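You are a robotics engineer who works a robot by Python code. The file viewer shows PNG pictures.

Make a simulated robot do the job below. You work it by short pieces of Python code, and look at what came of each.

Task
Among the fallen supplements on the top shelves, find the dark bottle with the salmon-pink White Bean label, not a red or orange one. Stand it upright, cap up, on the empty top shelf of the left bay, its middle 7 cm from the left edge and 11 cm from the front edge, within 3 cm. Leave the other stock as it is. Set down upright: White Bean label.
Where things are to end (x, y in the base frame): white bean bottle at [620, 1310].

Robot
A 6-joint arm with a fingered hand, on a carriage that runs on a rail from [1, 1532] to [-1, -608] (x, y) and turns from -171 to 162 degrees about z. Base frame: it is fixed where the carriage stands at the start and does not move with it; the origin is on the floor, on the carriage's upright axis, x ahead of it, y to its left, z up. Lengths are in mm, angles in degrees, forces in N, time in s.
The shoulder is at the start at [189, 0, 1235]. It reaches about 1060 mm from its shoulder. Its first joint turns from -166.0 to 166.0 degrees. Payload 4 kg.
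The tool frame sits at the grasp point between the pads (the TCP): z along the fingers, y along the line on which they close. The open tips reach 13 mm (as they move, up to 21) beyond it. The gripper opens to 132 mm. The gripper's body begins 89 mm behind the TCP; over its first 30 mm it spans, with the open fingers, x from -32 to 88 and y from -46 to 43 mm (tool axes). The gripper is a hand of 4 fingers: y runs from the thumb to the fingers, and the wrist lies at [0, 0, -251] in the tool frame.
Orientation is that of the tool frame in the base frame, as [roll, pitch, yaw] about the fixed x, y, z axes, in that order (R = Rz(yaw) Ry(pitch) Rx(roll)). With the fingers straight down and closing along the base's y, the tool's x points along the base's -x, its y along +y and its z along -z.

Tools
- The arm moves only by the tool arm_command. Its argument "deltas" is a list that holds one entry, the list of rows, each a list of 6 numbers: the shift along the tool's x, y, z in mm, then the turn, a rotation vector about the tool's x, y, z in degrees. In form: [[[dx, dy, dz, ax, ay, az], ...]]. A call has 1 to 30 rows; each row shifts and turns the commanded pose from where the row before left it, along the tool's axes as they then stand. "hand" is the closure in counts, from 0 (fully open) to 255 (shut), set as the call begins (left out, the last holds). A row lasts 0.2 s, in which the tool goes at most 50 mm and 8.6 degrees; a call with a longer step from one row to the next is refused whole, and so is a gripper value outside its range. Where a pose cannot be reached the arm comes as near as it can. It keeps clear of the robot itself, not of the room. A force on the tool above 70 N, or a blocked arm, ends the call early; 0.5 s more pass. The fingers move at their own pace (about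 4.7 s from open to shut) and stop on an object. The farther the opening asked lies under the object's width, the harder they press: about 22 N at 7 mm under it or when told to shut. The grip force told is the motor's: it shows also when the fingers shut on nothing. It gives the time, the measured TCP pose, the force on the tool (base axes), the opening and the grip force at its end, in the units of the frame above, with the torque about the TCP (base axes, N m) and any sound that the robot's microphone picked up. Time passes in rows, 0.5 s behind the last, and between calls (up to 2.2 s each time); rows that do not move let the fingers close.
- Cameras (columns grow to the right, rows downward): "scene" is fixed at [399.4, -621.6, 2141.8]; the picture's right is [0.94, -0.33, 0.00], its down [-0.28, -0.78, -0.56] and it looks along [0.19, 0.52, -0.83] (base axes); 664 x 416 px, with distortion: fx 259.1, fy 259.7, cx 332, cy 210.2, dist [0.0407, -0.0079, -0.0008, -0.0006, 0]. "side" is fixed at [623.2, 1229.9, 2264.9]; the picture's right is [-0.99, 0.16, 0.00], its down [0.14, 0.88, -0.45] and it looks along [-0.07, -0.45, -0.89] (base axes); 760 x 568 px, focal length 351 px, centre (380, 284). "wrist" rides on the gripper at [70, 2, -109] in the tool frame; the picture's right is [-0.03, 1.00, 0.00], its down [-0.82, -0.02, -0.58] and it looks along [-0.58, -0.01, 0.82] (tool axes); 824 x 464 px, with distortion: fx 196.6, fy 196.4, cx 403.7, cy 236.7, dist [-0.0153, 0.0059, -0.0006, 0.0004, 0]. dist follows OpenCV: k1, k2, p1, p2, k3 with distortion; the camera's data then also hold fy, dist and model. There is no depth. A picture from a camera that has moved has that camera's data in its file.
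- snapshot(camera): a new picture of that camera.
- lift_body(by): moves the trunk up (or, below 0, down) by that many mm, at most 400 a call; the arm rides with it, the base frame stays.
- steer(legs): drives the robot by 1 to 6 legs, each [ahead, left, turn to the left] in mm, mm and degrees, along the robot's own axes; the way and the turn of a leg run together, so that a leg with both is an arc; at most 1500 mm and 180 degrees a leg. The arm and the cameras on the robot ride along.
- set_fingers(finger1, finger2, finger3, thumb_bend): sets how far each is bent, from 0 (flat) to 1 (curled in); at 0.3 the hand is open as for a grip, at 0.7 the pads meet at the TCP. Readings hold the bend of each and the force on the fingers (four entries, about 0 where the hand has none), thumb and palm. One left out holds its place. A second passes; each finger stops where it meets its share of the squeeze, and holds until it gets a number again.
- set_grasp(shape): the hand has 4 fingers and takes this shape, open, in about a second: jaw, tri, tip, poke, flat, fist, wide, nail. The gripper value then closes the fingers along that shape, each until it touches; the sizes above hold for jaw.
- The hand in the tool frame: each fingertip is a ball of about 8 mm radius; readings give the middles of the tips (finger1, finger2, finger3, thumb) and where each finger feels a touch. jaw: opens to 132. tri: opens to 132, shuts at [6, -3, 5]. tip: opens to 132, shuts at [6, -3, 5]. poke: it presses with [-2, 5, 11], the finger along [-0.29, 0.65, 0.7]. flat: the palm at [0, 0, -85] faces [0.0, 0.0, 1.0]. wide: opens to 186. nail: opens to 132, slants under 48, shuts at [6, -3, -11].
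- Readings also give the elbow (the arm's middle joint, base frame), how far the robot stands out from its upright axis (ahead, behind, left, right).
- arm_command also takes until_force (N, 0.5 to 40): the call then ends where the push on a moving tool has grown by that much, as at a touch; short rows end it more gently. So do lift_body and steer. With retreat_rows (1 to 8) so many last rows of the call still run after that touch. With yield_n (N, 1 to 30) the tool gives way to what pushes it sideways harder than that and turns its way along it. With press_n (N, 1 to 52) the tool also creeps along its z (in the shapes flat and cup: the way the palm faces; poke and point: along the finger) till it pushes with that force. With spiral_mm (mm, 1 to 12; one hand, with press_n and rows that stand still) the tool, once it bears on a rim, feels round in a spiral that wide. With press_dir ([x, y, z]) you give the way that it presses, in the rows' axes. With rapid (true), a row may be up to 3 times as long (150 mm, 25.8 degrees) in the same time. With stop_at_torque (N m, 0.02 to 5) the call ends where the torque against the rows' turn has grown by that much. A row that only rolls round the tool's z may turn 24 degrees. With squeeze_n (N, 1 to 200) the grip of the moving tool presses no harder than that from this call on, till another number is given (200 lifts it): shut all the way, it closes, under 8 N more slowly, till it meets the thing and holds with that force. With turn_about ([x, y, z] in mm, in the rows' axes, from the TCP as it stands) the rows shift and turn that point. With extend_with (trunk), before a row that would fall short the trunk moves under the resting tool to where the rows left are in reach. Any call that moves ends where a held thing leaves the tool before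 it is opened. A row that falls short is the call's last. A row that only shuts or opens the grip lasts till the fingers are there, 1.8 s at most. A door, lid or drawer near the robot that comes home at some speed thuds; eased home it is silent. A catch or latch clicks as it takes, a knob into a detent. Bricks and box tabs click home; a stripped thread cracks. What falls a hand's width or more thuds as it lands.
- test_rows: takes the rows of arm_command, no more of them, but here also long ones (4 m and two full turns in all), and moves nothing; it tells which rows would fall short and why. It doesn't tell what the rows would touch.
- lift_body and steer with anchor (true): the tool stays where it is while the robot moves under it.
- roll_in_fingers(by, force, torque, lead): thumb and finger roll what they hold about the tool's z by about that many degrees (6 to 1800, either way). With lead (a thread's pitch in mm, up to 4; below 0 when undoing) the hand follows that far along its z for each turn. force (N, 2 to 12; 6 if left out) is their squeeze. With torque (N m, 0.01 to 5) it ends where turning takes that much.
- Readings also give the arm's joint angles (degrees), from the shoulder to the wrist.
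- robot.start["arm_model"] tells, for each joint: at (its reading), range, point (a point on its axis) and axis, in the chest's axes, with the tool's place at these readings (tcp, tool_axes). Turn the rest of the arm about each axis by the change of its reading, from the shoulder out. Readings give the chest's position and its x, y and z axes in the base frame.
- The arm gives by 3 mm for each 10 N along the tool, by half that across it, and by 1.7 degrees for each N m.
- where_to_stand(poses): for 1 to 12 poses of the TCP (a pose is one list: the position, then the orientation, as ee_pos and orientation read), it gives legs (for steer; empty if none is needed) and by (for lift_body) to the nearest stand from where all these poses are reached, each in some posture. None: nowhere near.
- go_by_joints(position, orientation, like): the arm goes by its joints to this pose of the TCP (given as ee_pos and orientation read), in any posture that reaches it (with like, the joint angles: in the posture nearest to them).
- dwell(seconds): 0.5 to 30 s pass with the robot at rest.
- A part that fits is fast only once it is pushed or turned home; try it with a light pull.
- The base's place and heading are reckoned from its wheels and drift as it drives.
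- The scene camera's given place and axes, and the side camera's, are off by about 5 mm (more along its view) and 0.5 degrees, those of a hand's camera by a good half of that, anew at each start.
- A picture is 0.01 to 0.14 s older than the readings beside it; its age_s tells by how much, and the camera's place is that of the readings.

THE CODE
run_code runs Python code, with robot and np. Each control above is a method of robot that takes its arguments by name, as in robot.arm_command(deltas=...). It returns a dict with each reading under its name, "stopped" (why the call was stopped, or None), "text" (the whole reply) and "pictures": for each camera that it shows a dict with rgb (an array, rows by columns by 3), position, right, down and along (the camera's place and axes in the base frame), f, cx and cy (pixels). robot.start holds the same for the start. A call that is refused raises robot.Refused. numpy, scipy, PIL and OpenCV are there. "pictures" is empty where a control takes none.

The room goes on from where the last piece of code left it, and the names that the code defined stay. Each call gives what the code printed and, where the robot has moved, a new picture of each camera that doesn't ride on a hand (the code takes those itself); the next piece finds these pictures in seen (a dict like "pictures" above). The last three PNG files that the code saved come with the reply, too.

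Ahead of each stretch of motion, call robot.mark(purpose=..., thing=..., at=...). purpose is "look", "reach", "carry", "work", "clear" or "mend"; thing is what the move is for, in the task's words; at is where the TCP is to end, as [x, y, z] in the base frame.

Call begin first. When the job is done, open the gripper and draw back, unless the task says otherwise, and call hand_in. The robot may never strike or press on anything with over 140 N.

Request:
begin()

```text
The code runs in /workdir/runs/start0.
t: 0.0
ee_pos: [241.2, -389.8, 1218.6]
orientation: [180.0, 0.0, -179.9]
contact_force: [-0.3, -0.1, -0.5]
wrist_torque: [0.02, 0.0, 0.0]
finger_gap: 131.8
finger_force: 0.0
shape: jaw
bend: [0.3, 0.3, 0.3, 0.3]
finger forces: [0.0, 0.0, 0.0, 0.0, 0.0, 0.1]
fingertips: [[18.6, 74.6, 5.4], [-17.5, 73.9, 5.5], [-18.1, -74.0, 4.6], [17.4, -73.4, 5.0]]
joint angles: [82.3, 3.2, 0.0, 122.5, 0.0, 54.3, -172.3]
elbow: [197.8, -65.0, 1657.8]
trunk travel left (down, up): [-549.0, 79.0]
robot x, y, heading: [-4.1, 0.2, 0.1]
stands out: [289.0, 300.0, 1762.0, 838.0]
chest position: [189.4, 0.9, 1235.3]
chest axes: [[1.0, 0.0, 0.0], [0.0, 1.0, 0.0], [0.0, 0.0, 1.0]]
at 0 s; pictures: scene, side
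```

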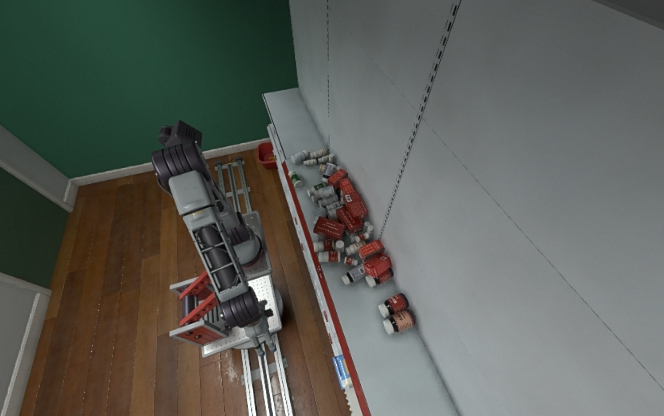

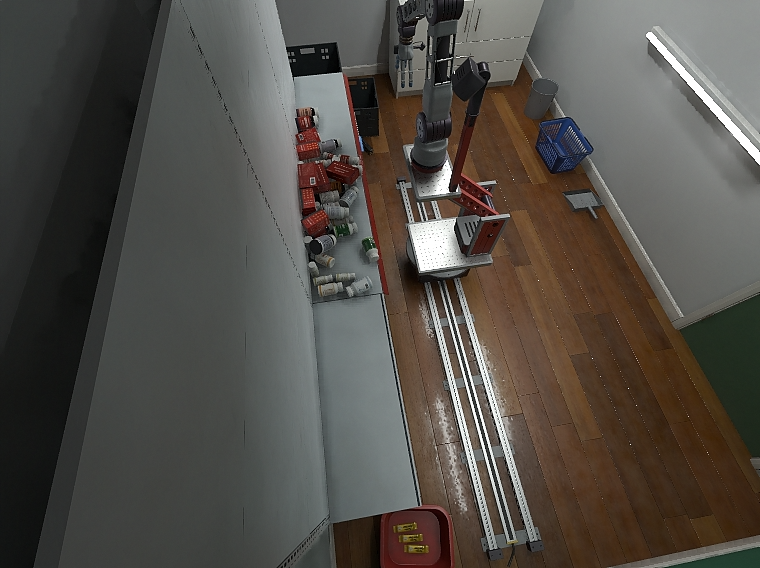

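```python
import json, cv2
from PIL import Image
st=robot.start
for k,v in st.items():
    if k not in('pictures',): print(k, v)
P={}
for c in ['scene','side','wrist']:
    r=robot.snapshot(camera=c)
    P[c]=r['pictures'][c]
    print(c,{k:v for k,v in P[c].items() if k!='rgb'})
def crop(p,box,s,name):
    im=Image.fromarray(p['rgb']).crop(box)
    im=im.resize((im.width*s,im.height*s),Image.BICUBIC); im.save(name)
crop(P['scene'],(300,220,450,360),7,'a.png')
crop(P['side'],(280,80,390,200),8,'b.png')
Image.fromarray(P['wrist']['rgb']).save('c.png')
```

```text
stopped None
text t: 0.0
ee_pos: [241.2, -389.8, 1218.6]
orientation: [180.0, 0.0, -179.9]
contact_force: [-0.3, -0.1, -0.5]
wrist_torque: [0.02, 0.0, 0.0]
finger_gap: 131.8
finger_force: 0.0
shape: jaw
bend: [0.3, 0.3, 0.3, 0.3]
finger forces: [0.0, 0.0, 0.0, 0.0, 0.0, 0.1]
fingertips: [[18.6, 74.6, 5.4], [-17.5, 73.9, 5.5], [-18.1, -74.0, 4.6], [17.4, -73.4, 5.0]]
joint angles: [82.3, 3.2, 0.0, 122.5, 0.0, 54.3, -172.3]
elbow: [197.8, -65.0, 1657.8]
trunk travel left (down, up): [-549.0, 79.0]
robot x, y, heading: [-4.1, 0.2, 0.1]
stands out: [289.0, 300.0, 1762.0, 838.0]
chest position: [189.4, 0.9, 1235.3]
chest axes: [[1.0, 0.0, 0.0], [0.0, 1.0, 0.0], [0.0, 0.0, 1.0]]
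t 0.0
ee_pos [241.2, -389.8, 1218.6]
orientation [180.0, 0.0, -179.9]
contact_force [-0.3, -0.1, -0.5]
wrist_torque [0.02, 0.0, 0.0]
finger_gap 131.8
finger_force 0.0
shape jaw
bend [0.3, 0.3, 0.3, 0.3]
finger forces [0.0, 0.0, 0.0, 0.0, 0.0, 0.1]
fingertips [[18.6, 74.6, 5.4], [-17.5, 73.9, 5.5], [-18.1, -74.0, 4.6], [17.4, -73.4, 5.0]]
joint angles [82.3, 3.2, 0.0, 122.5, 0.0, 54.3, -172.3]
elbow [197.8, -65.0, 1657.8]
trunk travel left (down, up) [-549.0, 79.0]
robot x, y, heading [-4.1, 0.2, 0.1]
stands out [289.0, 300.0, 1762.0, 838.0]
chest position [189.4, 0.9, 1235.3]
chest axes [[1.0, 0.0, 0.0], [0.0, 1.0, 0.0], [0.0, 0.0, 1.0]]
arm_model {'at': [82.32, 3.17, 0.0, 122.49, -0.01, 54.33, -172.31], 'range': [[-164.0, 164.0], [-84.0, 118.0], [0.0, 0.0], [2.0, 147.0], [-164.0, 164.0], [-115.0, 115.0], [-172.0, 172.0]], 'point': [[0.0, 0.0, -162.5], [0.0, 0.0, 0.0], [0.9, -7.0, 127.0], [8.5, -62.9, 421.1], [24.7, -182.9, 383.5], [52.5, -388.8, 234.4], [52.5, -388.8, 164.4]], 'axis': [[0.0, 0.0, -1.0], [0.991, 0.1337, 0.0], [0.0, 0.0, 0.0], [0.991, 0.1337, 0.0], [0.1086, -0.8051, -0.5831], [0.991, 0.1338, -0.0001], [-0.0001, 0.0, -1.0]], 'slides': [False, False, False, False, False, False, False], 'tcp': [52.4, -388.8, -16.9], 'tool_axes': [[-1.0, 0.0, 0.0001], [0.0, 1.0, 0.0], [-0.0001, 0.0, -1.0]]}
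scene {'position': array([ 399.4, -621.6, 2141.8]), 'right': array([ 0.9425, -0.3341,  0.    ]), 'down': array([-0.2777, -0.7833, -0.5562]), 'along': array([ 0.1859,  0.5243, -0.831 ]), 'f': 259.1, 'cx': 332.0, 'cy': 210.2, 'fy': 259.7, 'dist': array([ 0.0407, -0.0079, -0.0008, -0.0006,  0.    ]), 'model': 'radial', 'age_s': 0.081}
side {'position': array([ 623.2, 1229.9, 2264.9]), 'right': array([-0.9873,  0.1592,  0.    ]), 'down': array([ 0.1419,  0.8805, -0.4524]), 'along': array([-0.072 , -0.4466, -0.8918]), 'f': 350.7, 'cx': 380.0, 'cy': 284.0, 'age_s': 0.073}
wrist {'position': array([ 171.8, -386.2, 1327.3]), 'right': array([0.0259, 0.9997, 0.0014]), 'down': array([ 0.8167, -0.0219,  0.5767]), 'along': array([ 0.5766, -0.0138, -0.817 ]), 'f': 196.6, 'cx': 403.7, 'cy': 236.7, 'fy': 196.4, 'dist': array([-0.0153,  0.0059, -0.0006,  0.0004,  0.    ]), 'model': 'radial', 'age_s': 0.035}
at 0 s; pictures: a.png, b.png, c.png
```

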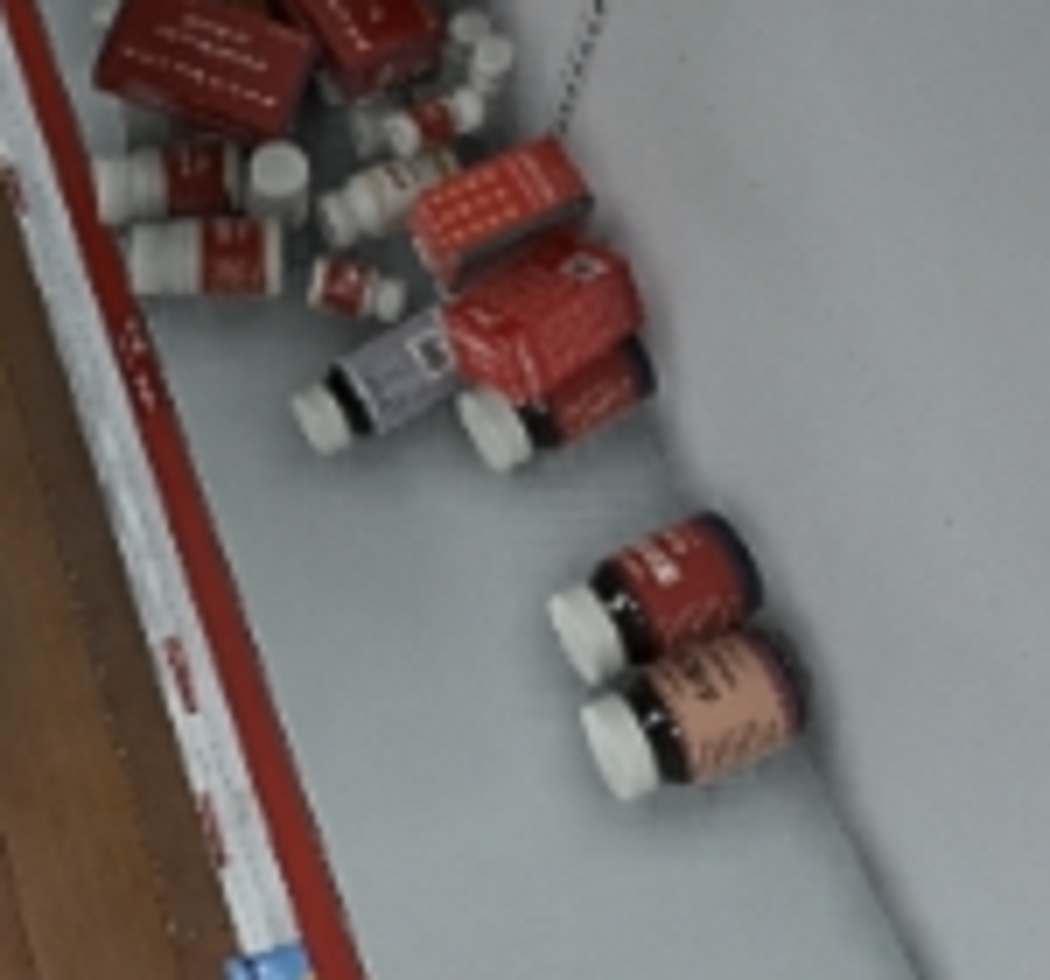

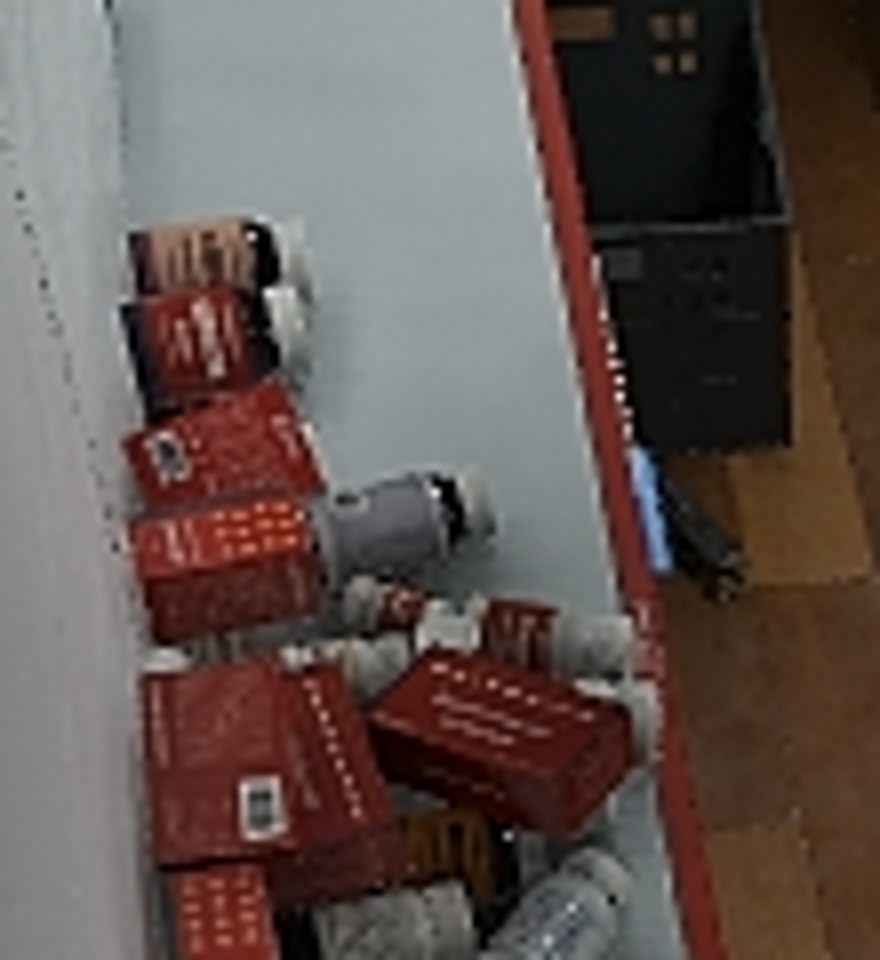

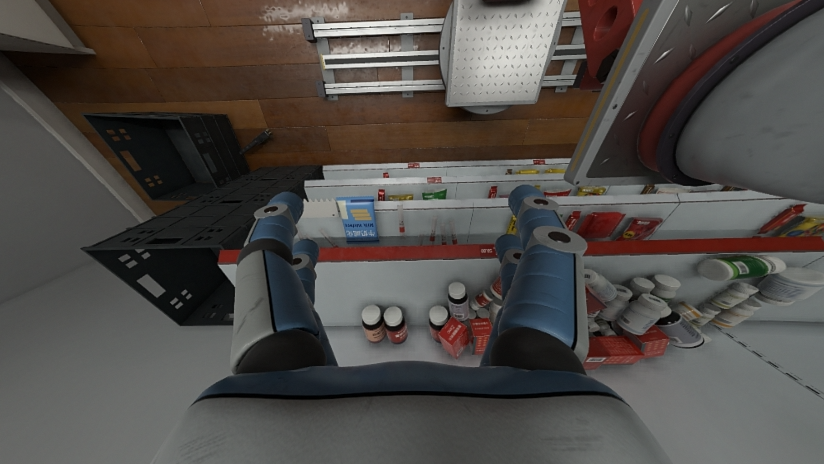

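```python
from PIL import ImageDraw
def Kd(p):
    K=np.array([[p['f'],0,p['cx']],[0,p.get('fy',p['f']),p['cy']],[0,0,1.]])
    return K,np.array(p.get('dist',np.zeros(5)),float)
def Rm(p): return np.array([p['right'],p['down'],p['along']],float)
def ray(p,u,v):
    K,d=Kd(p)
    x=cv2.undistortPointsIter(np.array([[[u,v]]],float),K,d,None,None,(3,100,1e-9))[0,0]
    r=Rm(p).T@np.array([x[0],x[1],1]); return np.array(p['position'],float),r/np.linalg.norm(r)
def proj(p,X):
    X=np.atleast_2d(np.array(X,float)); K,d=Kd(p)
    c=(X-p['position'])@Rm(p).T
    return cv2.projectPoints(c,np.zeros(3),np.zeros(3),K,d)[0][:,0]
def tri(obs):
    A=np.zeros((3,3));b=np.zeros(3);rs=[]
    for p,u,v in obs:
        o,r=ray(p,u,v);M=np.eye(3)-np.outer(r,r);A+=M;b+=M@o;rs.append((o,M))
    X=np.linalg.solve(A,b)
    return X.round(1),[round(float(np.linalg.norm(M@(X-o))),1) for o,M in rs]
def onz(p,u,v,z):
    o,r=ray(p,u,v);return (o+r*(z-o[2])/r[2]).round(1)
def cropg(p,box,s,name,step=10,pts=None):
    im=Image.fromarray(p['rgb']).crop(box)
    im=im.resize((im.width*s,im.height*s),Image.BICUBIC); d=ImageDraw.Draw(im)
    for u in range(-(-box[0]//step)*step,box[2],step):
        x=(u-box[0]+.5)*s; d.line([x,0,x,8],fill='yellow'); d.text((x+2,8),str(u),fill='yellow')
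    for v in range(-(-box[1]//step)*step,box[3],step):
        y=(v-box[1]+.5)*s; d.line([0,y,8,y],fill='yellow'); d.text((10,y-5),str(v),fill='yellow')
    if pts is not None:
        for u,v in proj(p,pts):
            x=(u-box[0]+.5)*s;y=(v-box[1]+.5)*s; d.ellipse([x-1,y-1,x+1,y+1],fill='lime')
    im.save(name)
cropg(P['scene'],(365,285,430,345),14,'a.png',5)
cropg(P['side'],(285,95,335,145),16,'b.png',5)
cropg(P['wrist'],(350,295,420,355),14,'c.png',5)
```

```text
at 0 s; pictures: a.png, b.png, c.png
```

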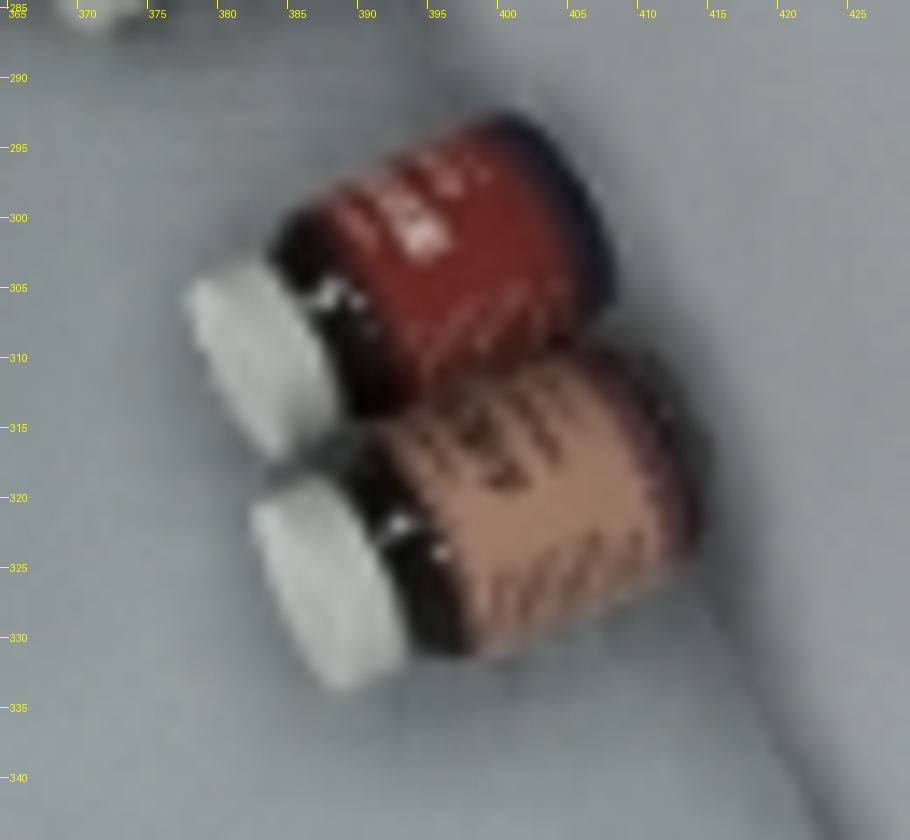

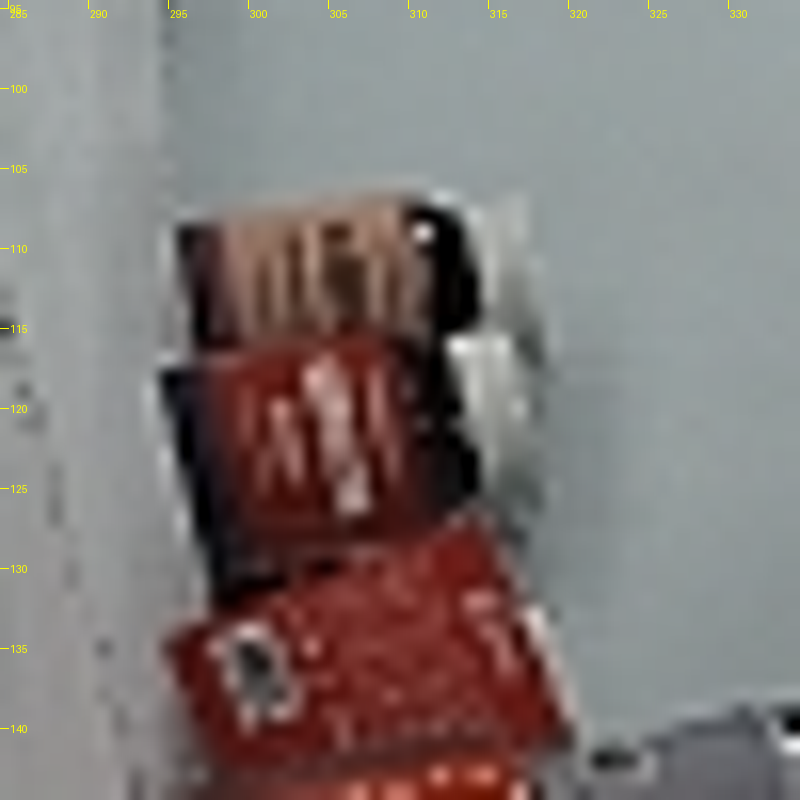

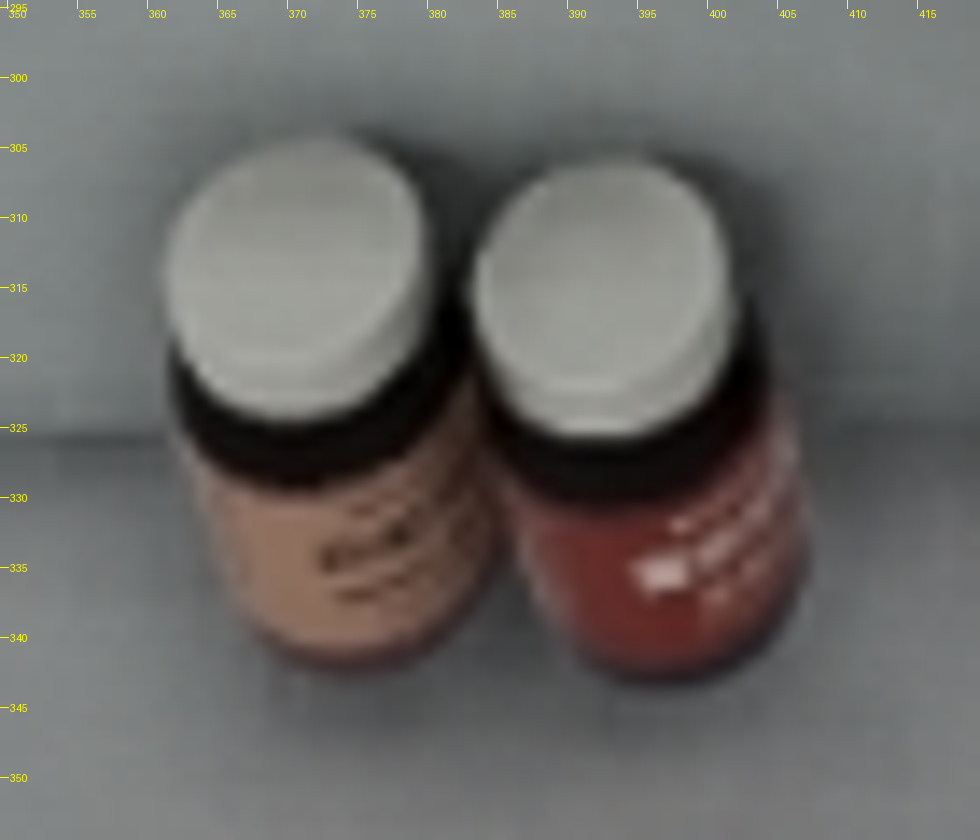

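```python
S,D,W=P['scene'],P['side'],P['wrist']
print('cap face',tri([(S,386.2,327.2),(W,370.5,313)]),tri([(S,386.2,327.2),(W,370.5,313),(D,317.6,112.6)]))
print('red cap face',tri([(S,381.8,311),(W,392.3,314.2)]),tri([(S,381.8,311),(W,392.3,314.2),(D,317.5,121.5)]))
cropg(D,(290,260,450,550),4,'a.png',20)
cropg(S,(245,75,345,195),8,'b.png',10)
cropg(W,(200,180,824,400),2,'c.png',20)
```

```text
cap face (array([ 677. , -502.5,  988.4]), [7.5, 7.5]) (array([ 684.2, -502.7,  981.8]), [10.0, 6.9, 4.7])
red cap face (array([ 687.2, -439.6,  987. ]), [7.3, 7.3]) (array([ 693.2, -438.5,  979.1]), [9.0, 7.5, 3.3])
at 0 s; pictures: a.png, b.png, c.png
```

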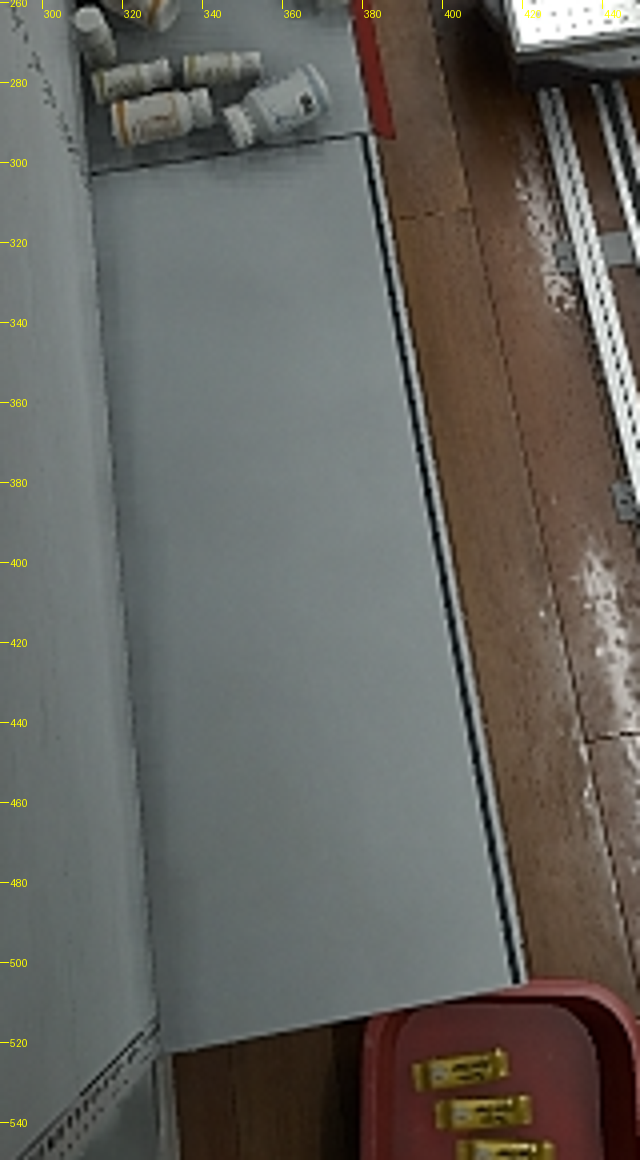

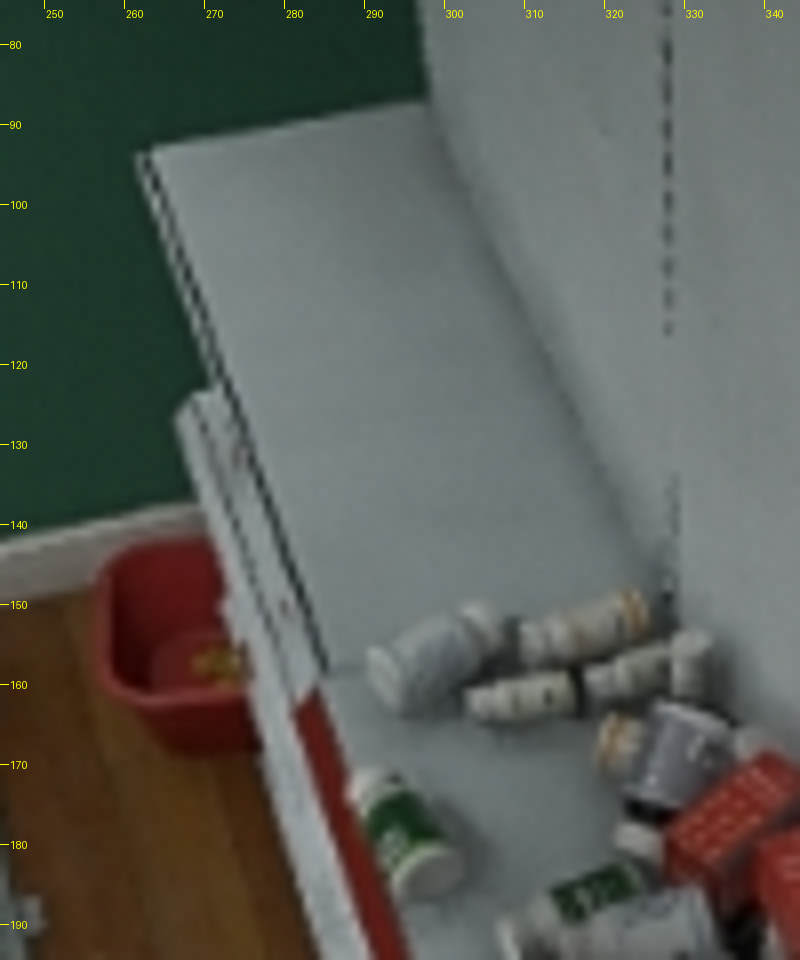

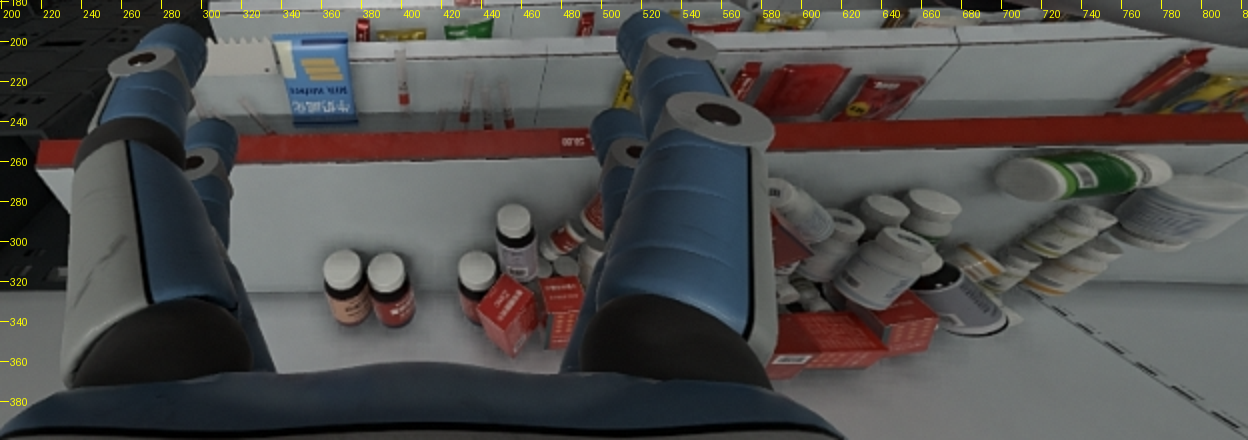

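```python
print('left front corner',tri([(S,263.2,93),(D,417.5,505.5)]))
print('left front outer',tri([(S,261.3,93.7),(D,420.7,505.2)]))
print('left back corner',tri([(S,297.8,87),(D,330,522.5)]))
print('seam front',tri([(S,285.8,158.8),(D,379.5,292.7)]))
print('red end',tri([(S,284,160.3),(D,382.6,293.5)]),tri([(S,281,163.7),(D,388.2,293.8)]))
for z in (940,950,960):
    print(z,'wall foot W',onz(W,355,326,z),onz(W,415,325.5,z),onz(W,800,321,z),' S',onz(S,421,339,z),onz(S,400,291,z),'D',onz(D,312,302.5,z),onz(D,330,522.5,z), onz(D,417.5,505.5,z),onz(D,420.7,505.2,z))
    print('  front W',onz(W,400,259,z),onz(W,400,246,z))
```

```text
left front corner (array([ 526.3, 1372.7,  932.9]), [2.6, 2.6])
left front outer (array([ 513.2, 1374.3,  928.8]), [0.2, 0.2])
left back corner (array([ 809.6, 1374.2,  926.1]), [2.0, 2.0])
seam front (array([523.1, 607. , 940.9]), [1.8, 1.8])
red end (array([510. , 608.1, 930.9]), [1.8, 1.8]) (array([485.6, 604.3, 912. ]), [1.3, 1.3])
940 wall foot W [ 831.4 -576.9  940. ] [ 833.6 -362.6  940. ] [825.7 914.4 940. ]  S [ 802.1 -592.3  940. ] [ 813.9 -388.4  940. ] D [806.8 606.2 940. ] [ 805.7 1372.9  940. ] [ 524.2 1372.3  940. ] [ 513.9 1373.1  940. ]
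  front W [ 516.5 -404.3  940. ] [ 473.3 -402.7  940. ]
950 wall foot W [ 814.4 -571.9  950. ] [ 816.5 -363.2  950. ] [808.9 880.8 950. ]  S [ 798.7 -592.6  950. ] [ 810.5 -390.4  950. ] D [805.5 611.  950. ] [ 804.4 1371.9  950. ] [ 525.  1371.2  950. ] [ 514.8 1372.   950. ]
  front W [ 507.6 -403.8  950. ] [ 465.5 -402.3  950. ]
960 wall foot W [ 797.4 -567.   960. ] [ 799.4 -363.8  960. ] [792.  847.2 960. ]  S [ 795.4 -592.8  960. ] [ 807.  -392.3  960. ] D [804.1 615.7 960. ] [ 803.  1370.8  960. ] [ 525.7 1370.1  960. ] [ 515.6 1371.   960. ]
  front W [ 498.7 -403.4  960. ] [ 457.7 -401.9  960. ]
at 0 s; pictures: none, as the robot has not moved
```

```python
from scipy.spatial.transform import Rotation as Ro, Slerp
from scipy.optimize import least_squares
AM=st['arm_model']
def fk(q,chest):
    T=np.eye(4);pts=[]
    for i in range(7):
        a=np.array(AM['axis'][i]);p=np.array(AM['point'][i])
        pts.append(T[:3,:3]@p+T[:3,3]+chest)
        if np.linalg.norm(a)<.5: continue
        R=Ro.from_rotvec(a/np.linalg.norm(a)*np.radians(q[i]-AM['at'][i])).as_matrix()
        M=np.eye(4);M[:3,:3]=R;M[:3,3]=p-R@p;T=T@M
    return T[:3,:3]@np.array(AM['tcp'])+T[:3,3]+chest, T[:3,:3]@np.array(AM['tool_axes']).T, np.array(pts)
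def ik(p,R,q0,chest):
    idx=[0,1,3,4,5,6]
    def f(x):
        q=np.zeros(7);q[idx]=x;pp,RR,_=fk(q,chest)
        return np.r_[pp-p,300*Ro.from_matrix(R.T@RR).as_rotvec()]
    s=least_squares(f,np.array(q0,float)[idx]);q=np.zeros(7);q[idx]=s.x;return q,np.abs(s.fun).max()
def Rof(r): return Ro.from_euler('xyz',r['orientation'],degrees=True).as_matrix()
def Rgrasp(tilt,yaw=0):
    t=np.radians(tilt);z=np.array([np.cos(t),0,-np.sin(t)]);x=np.array([np.sin(t),0,np.cos(t)])
    return Ro.from_euler('z',yaw,degrees=True).as_matrix()@np.c_[x,np.cross(z,x),z]
def rows_from(p0,R0,poses):
    rows=[]
    for p,R in poses:
        rows.append([float(v) for v in np.r_[R0.T@(p-p0),Ro.from_matrix(R0.T@R).as_rotvec(degrees=True)]]);p0,R0=p,R
    return rows
def stepmax(rows):
    a=np.array(rows);return np.linalg.norm(a[:,:3],axis=1).max().round(1),np.linalg.norm(a[:,3:],axis=1).max().round(2)
np.set_printoptions(suppress=True,precision=2,linewidth=160)
chest=np.array(st['chest position']);q0=np.array(st['joint angles'])
pg=np.array([560,-505,1040.]);Rg=Rgrasp(20)
for seed in ([60,20,0,120,60,60,0],[60,20,0,120,-60,60,0],[60,20,0,120,120,-60,-150],[60,20,0,120,-120,-60,-150]):
    print(ik(pg,Rg,seed,chest))
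```

```text
(array([ 75.12,  51.81,   0.  , 108.32,  96.95,  66.19, -68.97]), np.float64(5.244942258286756e-10))
(array([ 75.12,  51.81,   0.  , 108.32,  96.95,  66.19, -68.97]), np.float64(6.202753866091371e-10))
(array([ 75.12,  51.81,   0.  , 108.32,  96.95,  66.19, -68.97]), np.float64(1.138409544657739e-13))
(array([  75.13,   51.81,    0.  ,  108.31,  -83.06,  -66.2 , -248.96]), np.float64(2.2737367544323206e-13))
at 0 s; pictures: none, as the robot has not moved
```

```python
pg=np.array([585,-505,1035.]);Rg=Rgrasp(18)
q1,_=ik(pg,Rg,[75,50,0,108,97,66,-69],chest);print(q1)
p0=np.array(st['ee_pos']);R0=Rof(st)
N=28
def ease(n,a=.15):
    t=(np.arange(n)+.5)/n;v=np.minimum(1,np.minimum(t,1-t)/a);return np.cumsum(v)/v.sum()
poses=[];q=q0
for s in ease(N):
    p,R,_=fk(q0+(q1-q0)*s,chest)
    pl=p0+(pg-p0)*s
    poses.append((pl,R));q,e=ik(pl,R,q,chest)
    print(p.round(),pl.round(),R[:,2],q.round())
rows=rows_from(p0,R0,poses);print(stepmax(rows))
print(robot.test_rows(deltas=[rows])['text'])
```

```text
[ 72.81  53.79   0.   106.62 100.07  67.33 -69.69]
[ 244. -388. 1217.] [ 243. -390. 1218.] [ 0.01  0.01 -1.  ] [  82.    4.    0.  122.    0.   55. -172.]
[ 250. -388. 1213.] [ 248. -392. 1215.] [ 0.03  0.02 -1.  ] [  83.    5.    0.  121.    2.   55. -171.]
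[ 261. -388. 1207.] [ 257. -395. 1210.] [ 0.06  0.04 -1.  ] [  83.    6.    0.  120.    4.   56. -168.]
[ 276. -388. 1199.] [ 269. -399. 1204.] [ 0.1   0.08 -0.99] [  83.    8.    0.  119.    8.   57. -165.]
[ 294. -388. 1190.] [ 283. -404. 1196.] [ 0.16  0.12 -0.98] [  83.   11.    0.  118.   12.   58. -161.]
[ 313. -388. 1182.] [ 298. -409. 1188.] [ 0.21  0.15 -0.97] [  83.   13.    0.  116.   16.   59. -157.]
[ 331. -389. 1174.] [ 312. -414. 1181.] [ 0.27  0.18 -0.95] [  83.   16.    0.  115.   19.   60. -153.]
[ 349. -390. 1167.] [ 326. -418. 1173.] [ 0.32  0.21 -0.92] [  83.   18.    0.  114.   23.   61. -148.]
[ 367. -392. 1160.] [ 341. -423. 1165.] [ 0.38  0.24 -0.9 ] [  83.   20.    0.  113.   27.   62. -144.]
[ 385. -394. 1153.] [ 355. -428. 1158.] [ 0.43  0.26 -0.87] [  83.   23.    0.  112.   31.   62. -139.]
[ 402. -397. 1147.] [ 370. -433. 1150.] [ 0.48  0.27 -0.84] [  83.   25.    0.  111.   35.   63. -135.]
[ 419. -400. 1141.] [ 384. -438. 1142.] [ 0.53  0.28 -0.8 ] [  83.   27.    0.  110.   38.   64. -130.]
[ 436. -404. 1135.] [ 399. -443. 1135.] [ 0.57  0.29 -0.76] [  83.   30.    0.  109.   42.   64. -126.]
[ 452. -409. 1130.] [ 413. -447. 1127.] [ 0.62  0.3  -0.73] [  83.   32.    0.  109.   46.   65. -121.]
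[ 468. -414. 1124.] [ 428. -452. 1119.] [ 0.66  0.29 -0.69] [  82.   34.    0.  108.   50.   65. -117.]
[ 483. -420. 1118.] [ 442. -457. 1111.] [ 0.7   0.29 -0.65] [  82.   36.    0.  108.   54.   66. -112.]
[ 497. -426. 1112.] [ 456. -462. 1104.] [ 0.74  0.28 -0.61] [  81.   38.    0.  107.   58.   66. -108.]
[ 510. -433. 1105.] [ 471. -467. 1096.] [ 0.78  0.26 -0.57] [  81.   40.    0.  107.   63.   66. -103.]
[ 523. -441. 1099.] [ 485. -472. 1088.] [ 0.81  0.24 -0.53] [ 80.  42.   0. 107.  67.  66. -99.]
[ 535. -449. 1091.] [ 500. -476. 1081.] [ 0.84  0.22 -0.49] [ 79.  44.   0. 107.  71.  66. -95.]
[ 546. -458. 1083.] [ 514. -481. 1073.] [ 0.87  0.19 -0.46] [ 79.  46.   0. 107.  76.  67. -90.]
[ 556. -467. 1075.] [ 529. -486. 1065.] [ 0.89  0.16 -0.42] [ 78.  47.   0. 107.  81.  67. -86.]
[ 565. -477. 1066.] [ 543. -491. 1057.] [ 0.91  0.12 -0.39] [ 77.  49.   0. 107.  85.  67. -82.]
[ 573. -486. 1056.] [ 557. -496. 1050.] [ 0.93  0.08 -0.36] [ 75.  51.   0. 107.  90.  67. -78.]
[ 579. -494. 1047.] [ 570. -500. 1043.] [ 0.94  0.05 -0.34] [ 74.  52.   0. 107.  95.  67. -74.]
[ 582. -500. 1041.] [ 578. -503. 1039.] [ 0.95  0.02 -0.32] [ 74.  53.   0. 107.  98.  67. -72.]
[ 584. -504. 1036.] [ 583. -504. 1036.] [ 0.95  0.01 -0.31] [ 73.  54.   0. 107.  99.  67. -70.]
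[ 585. -505. 1035.] [ 585. -505. 1035.] [ 0.95 -0.   -0.31] [ 73.  54.   0. 107. 100.  67. -70.]
(np.float64(17.1), np.float64(7.85))
every row is in reach
fingertips at the last pose, as now bent (base frame): [[595.0, -578.0, 1050.0], [584.0, -578.0, 1016.0], [584.0, -430.0, 1016.0], [596.0, -430.0, 1050.0]]
at 0 s; pictures: scene, side
```

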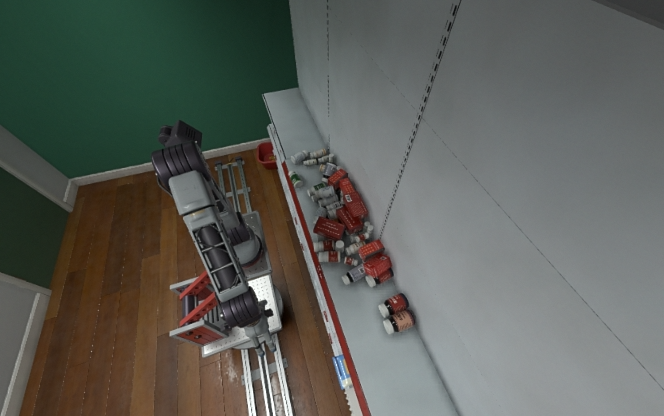

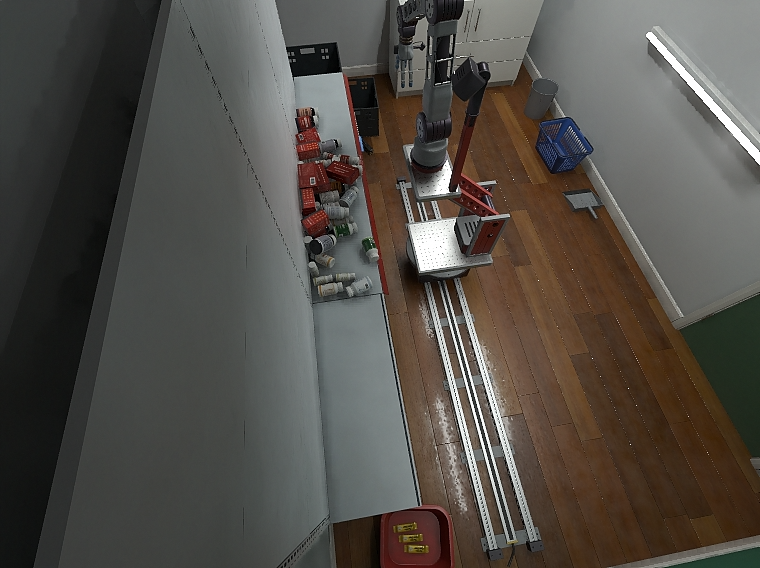

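```python
robot.mark(purpose="reach",thing="white bean bottle",at=[585,-505,1035])
r=robot.arm_command(deltas=[rows],hand=90)
print(r['text'])
cp,cR=pg.copy(),Rg.copy()
W1=robot.snapshot(camera='wrist')['pictures']['wrist'];r1=r
print({k:v for k,v in W1.items() if k!='rgb'})
Image.fromarray(W1['rgb']).save('a.png')
cropg(W1,(300,190,540,370),5,'b.png',10)
```

```text
t: 6.1
ee_pos: [585.7, -504.9, 1034.3]
orientation: [-179.9, -71.9, -0.3]
contact_force: [0.2, 0.6, -0.5]
wrist_torque: [0.01, 0.03, -0.03]
finger_gap: 86.1
finger_force: 0.0
shape: jaw
bend: [0.44, 0.44, 0.44, 0.44]
finger forces: [0.1, 0.0, 0.0, 0.1, 0.0, 0.1]
fingertips: [[17.8, 51.4, 5.9], [-17.9, 50.8, 5.8], [-18.1, -51.2, 5.6], [18.1, -51.1, 4.8]]
joint angles: [72.6, 53.7, 0.0, 106.9, 100.4, 67.2, -69.9]
elbow: [298.9, -347.1, 1454.1]
joints allow a turn about the tool's z of: [240.0, -100.0]
trunk travel left (down, up): [-549.0, 79.0]
robot x, y, heading: [-4.1, 0.2, 0.1]
stands out: [609.0, 300.0, 1762.0, 838.0]
chest position: [189.4, 0.9, 1235.3]
chest axes: [[1.0, 0.0, 0.0], [0.0, 1.0, 0.0], [0.0, 0.0, 1.0]]
{'position': array([ 503.9, -506.4, 1135.6]), 'right': array([-0.01, -1.  , -0.02]), 'down': array([-0.8 ,  0.02, -0.6 ]), 'along': array([ 0.6 ,  0.01, -0.8 ]), 'f': 196.6, 'cx': 403.7, 'cy': 236.7, 'fy': 196.4, 'dist': array([-0.02,  0.01, -0.  ,  0.  ,  0.  ]), 'model': 'radial', 'age_s': 0.046}
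at 6 s; pictures: scene, side, a.png, b.png
```

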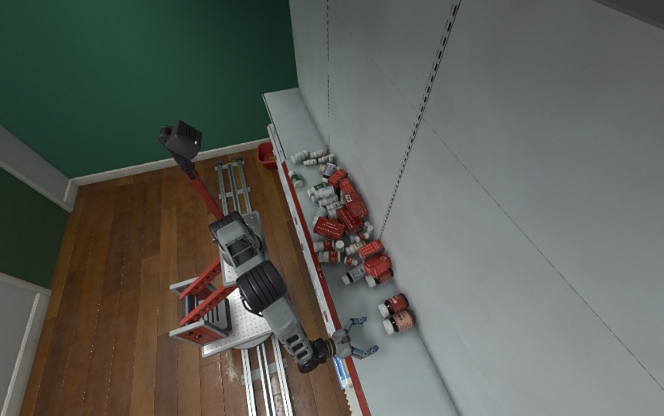

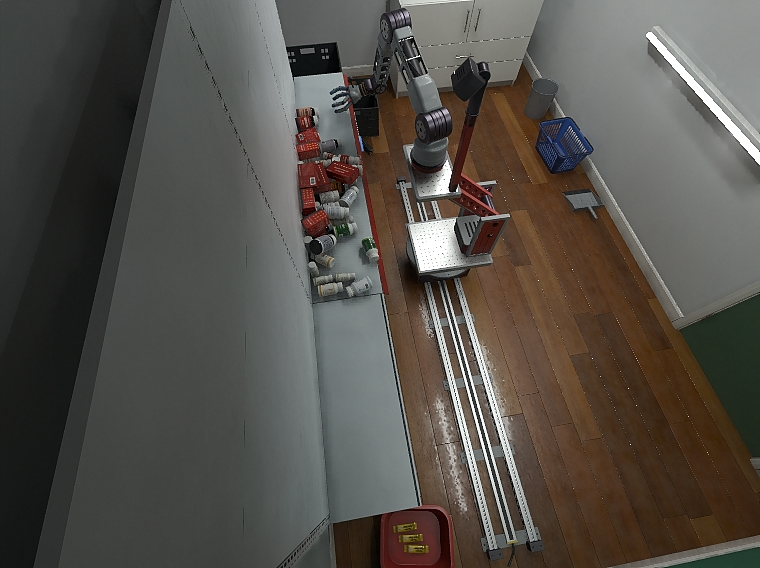

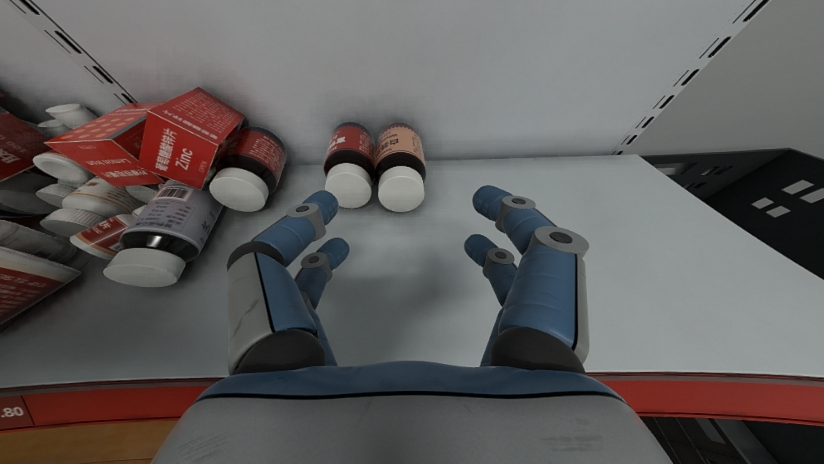

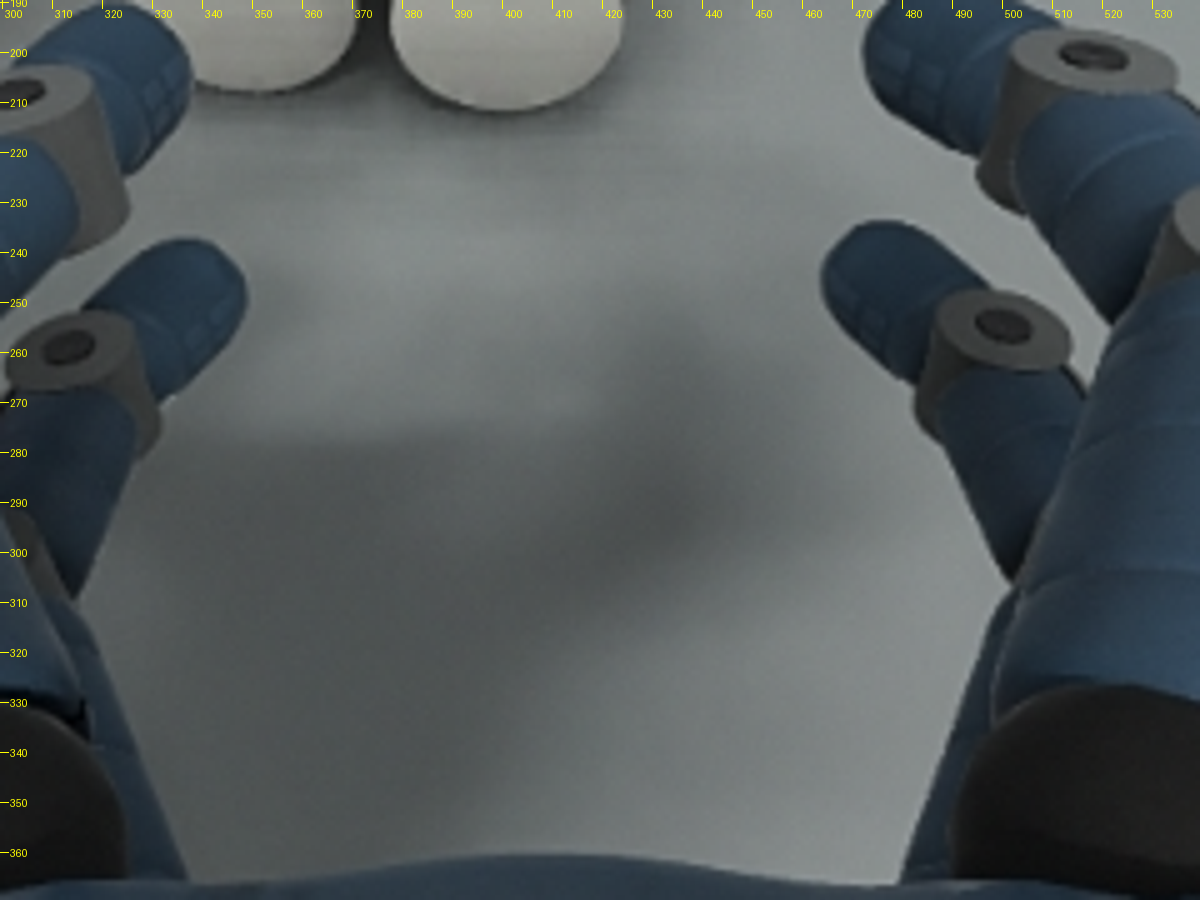

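```python
def tipsW(r): return np.array(r['ee_pos'])+np.array(r['fingertips'])@Rof(r).T
def sphere_outline(p,c,rad,n=40):
    d=c-p['position'];d/=np.linalg.norm(d);a=np.cross(d,[0,1,0.1]);a/=np.linalg.norm(a);b=np.cross(d,a)
    t=np.linspace(0,2*np.pi,n,endpoint=False);return c+rad*(np.outer(np.cos(t),a)+np.outer(np.sin(t),b))
cropg(W1,(315,115,435,220),9,'a.png',5)
pts=np.vstack([sphere_outline(W1,c,8) for c in tipsW(r1)])
cropg(W1,(290,170,530,290),5,'b.png',10,pts)
pts=np.vstack([sphere_outline(S,c,8,12) for c in tipsW(r1)])
cropg(seen['scene'],(320,290,420,380),10,'c.png',10,pts)
```

```text
at 6 s; pictures: a.png, b.png, c.png
```

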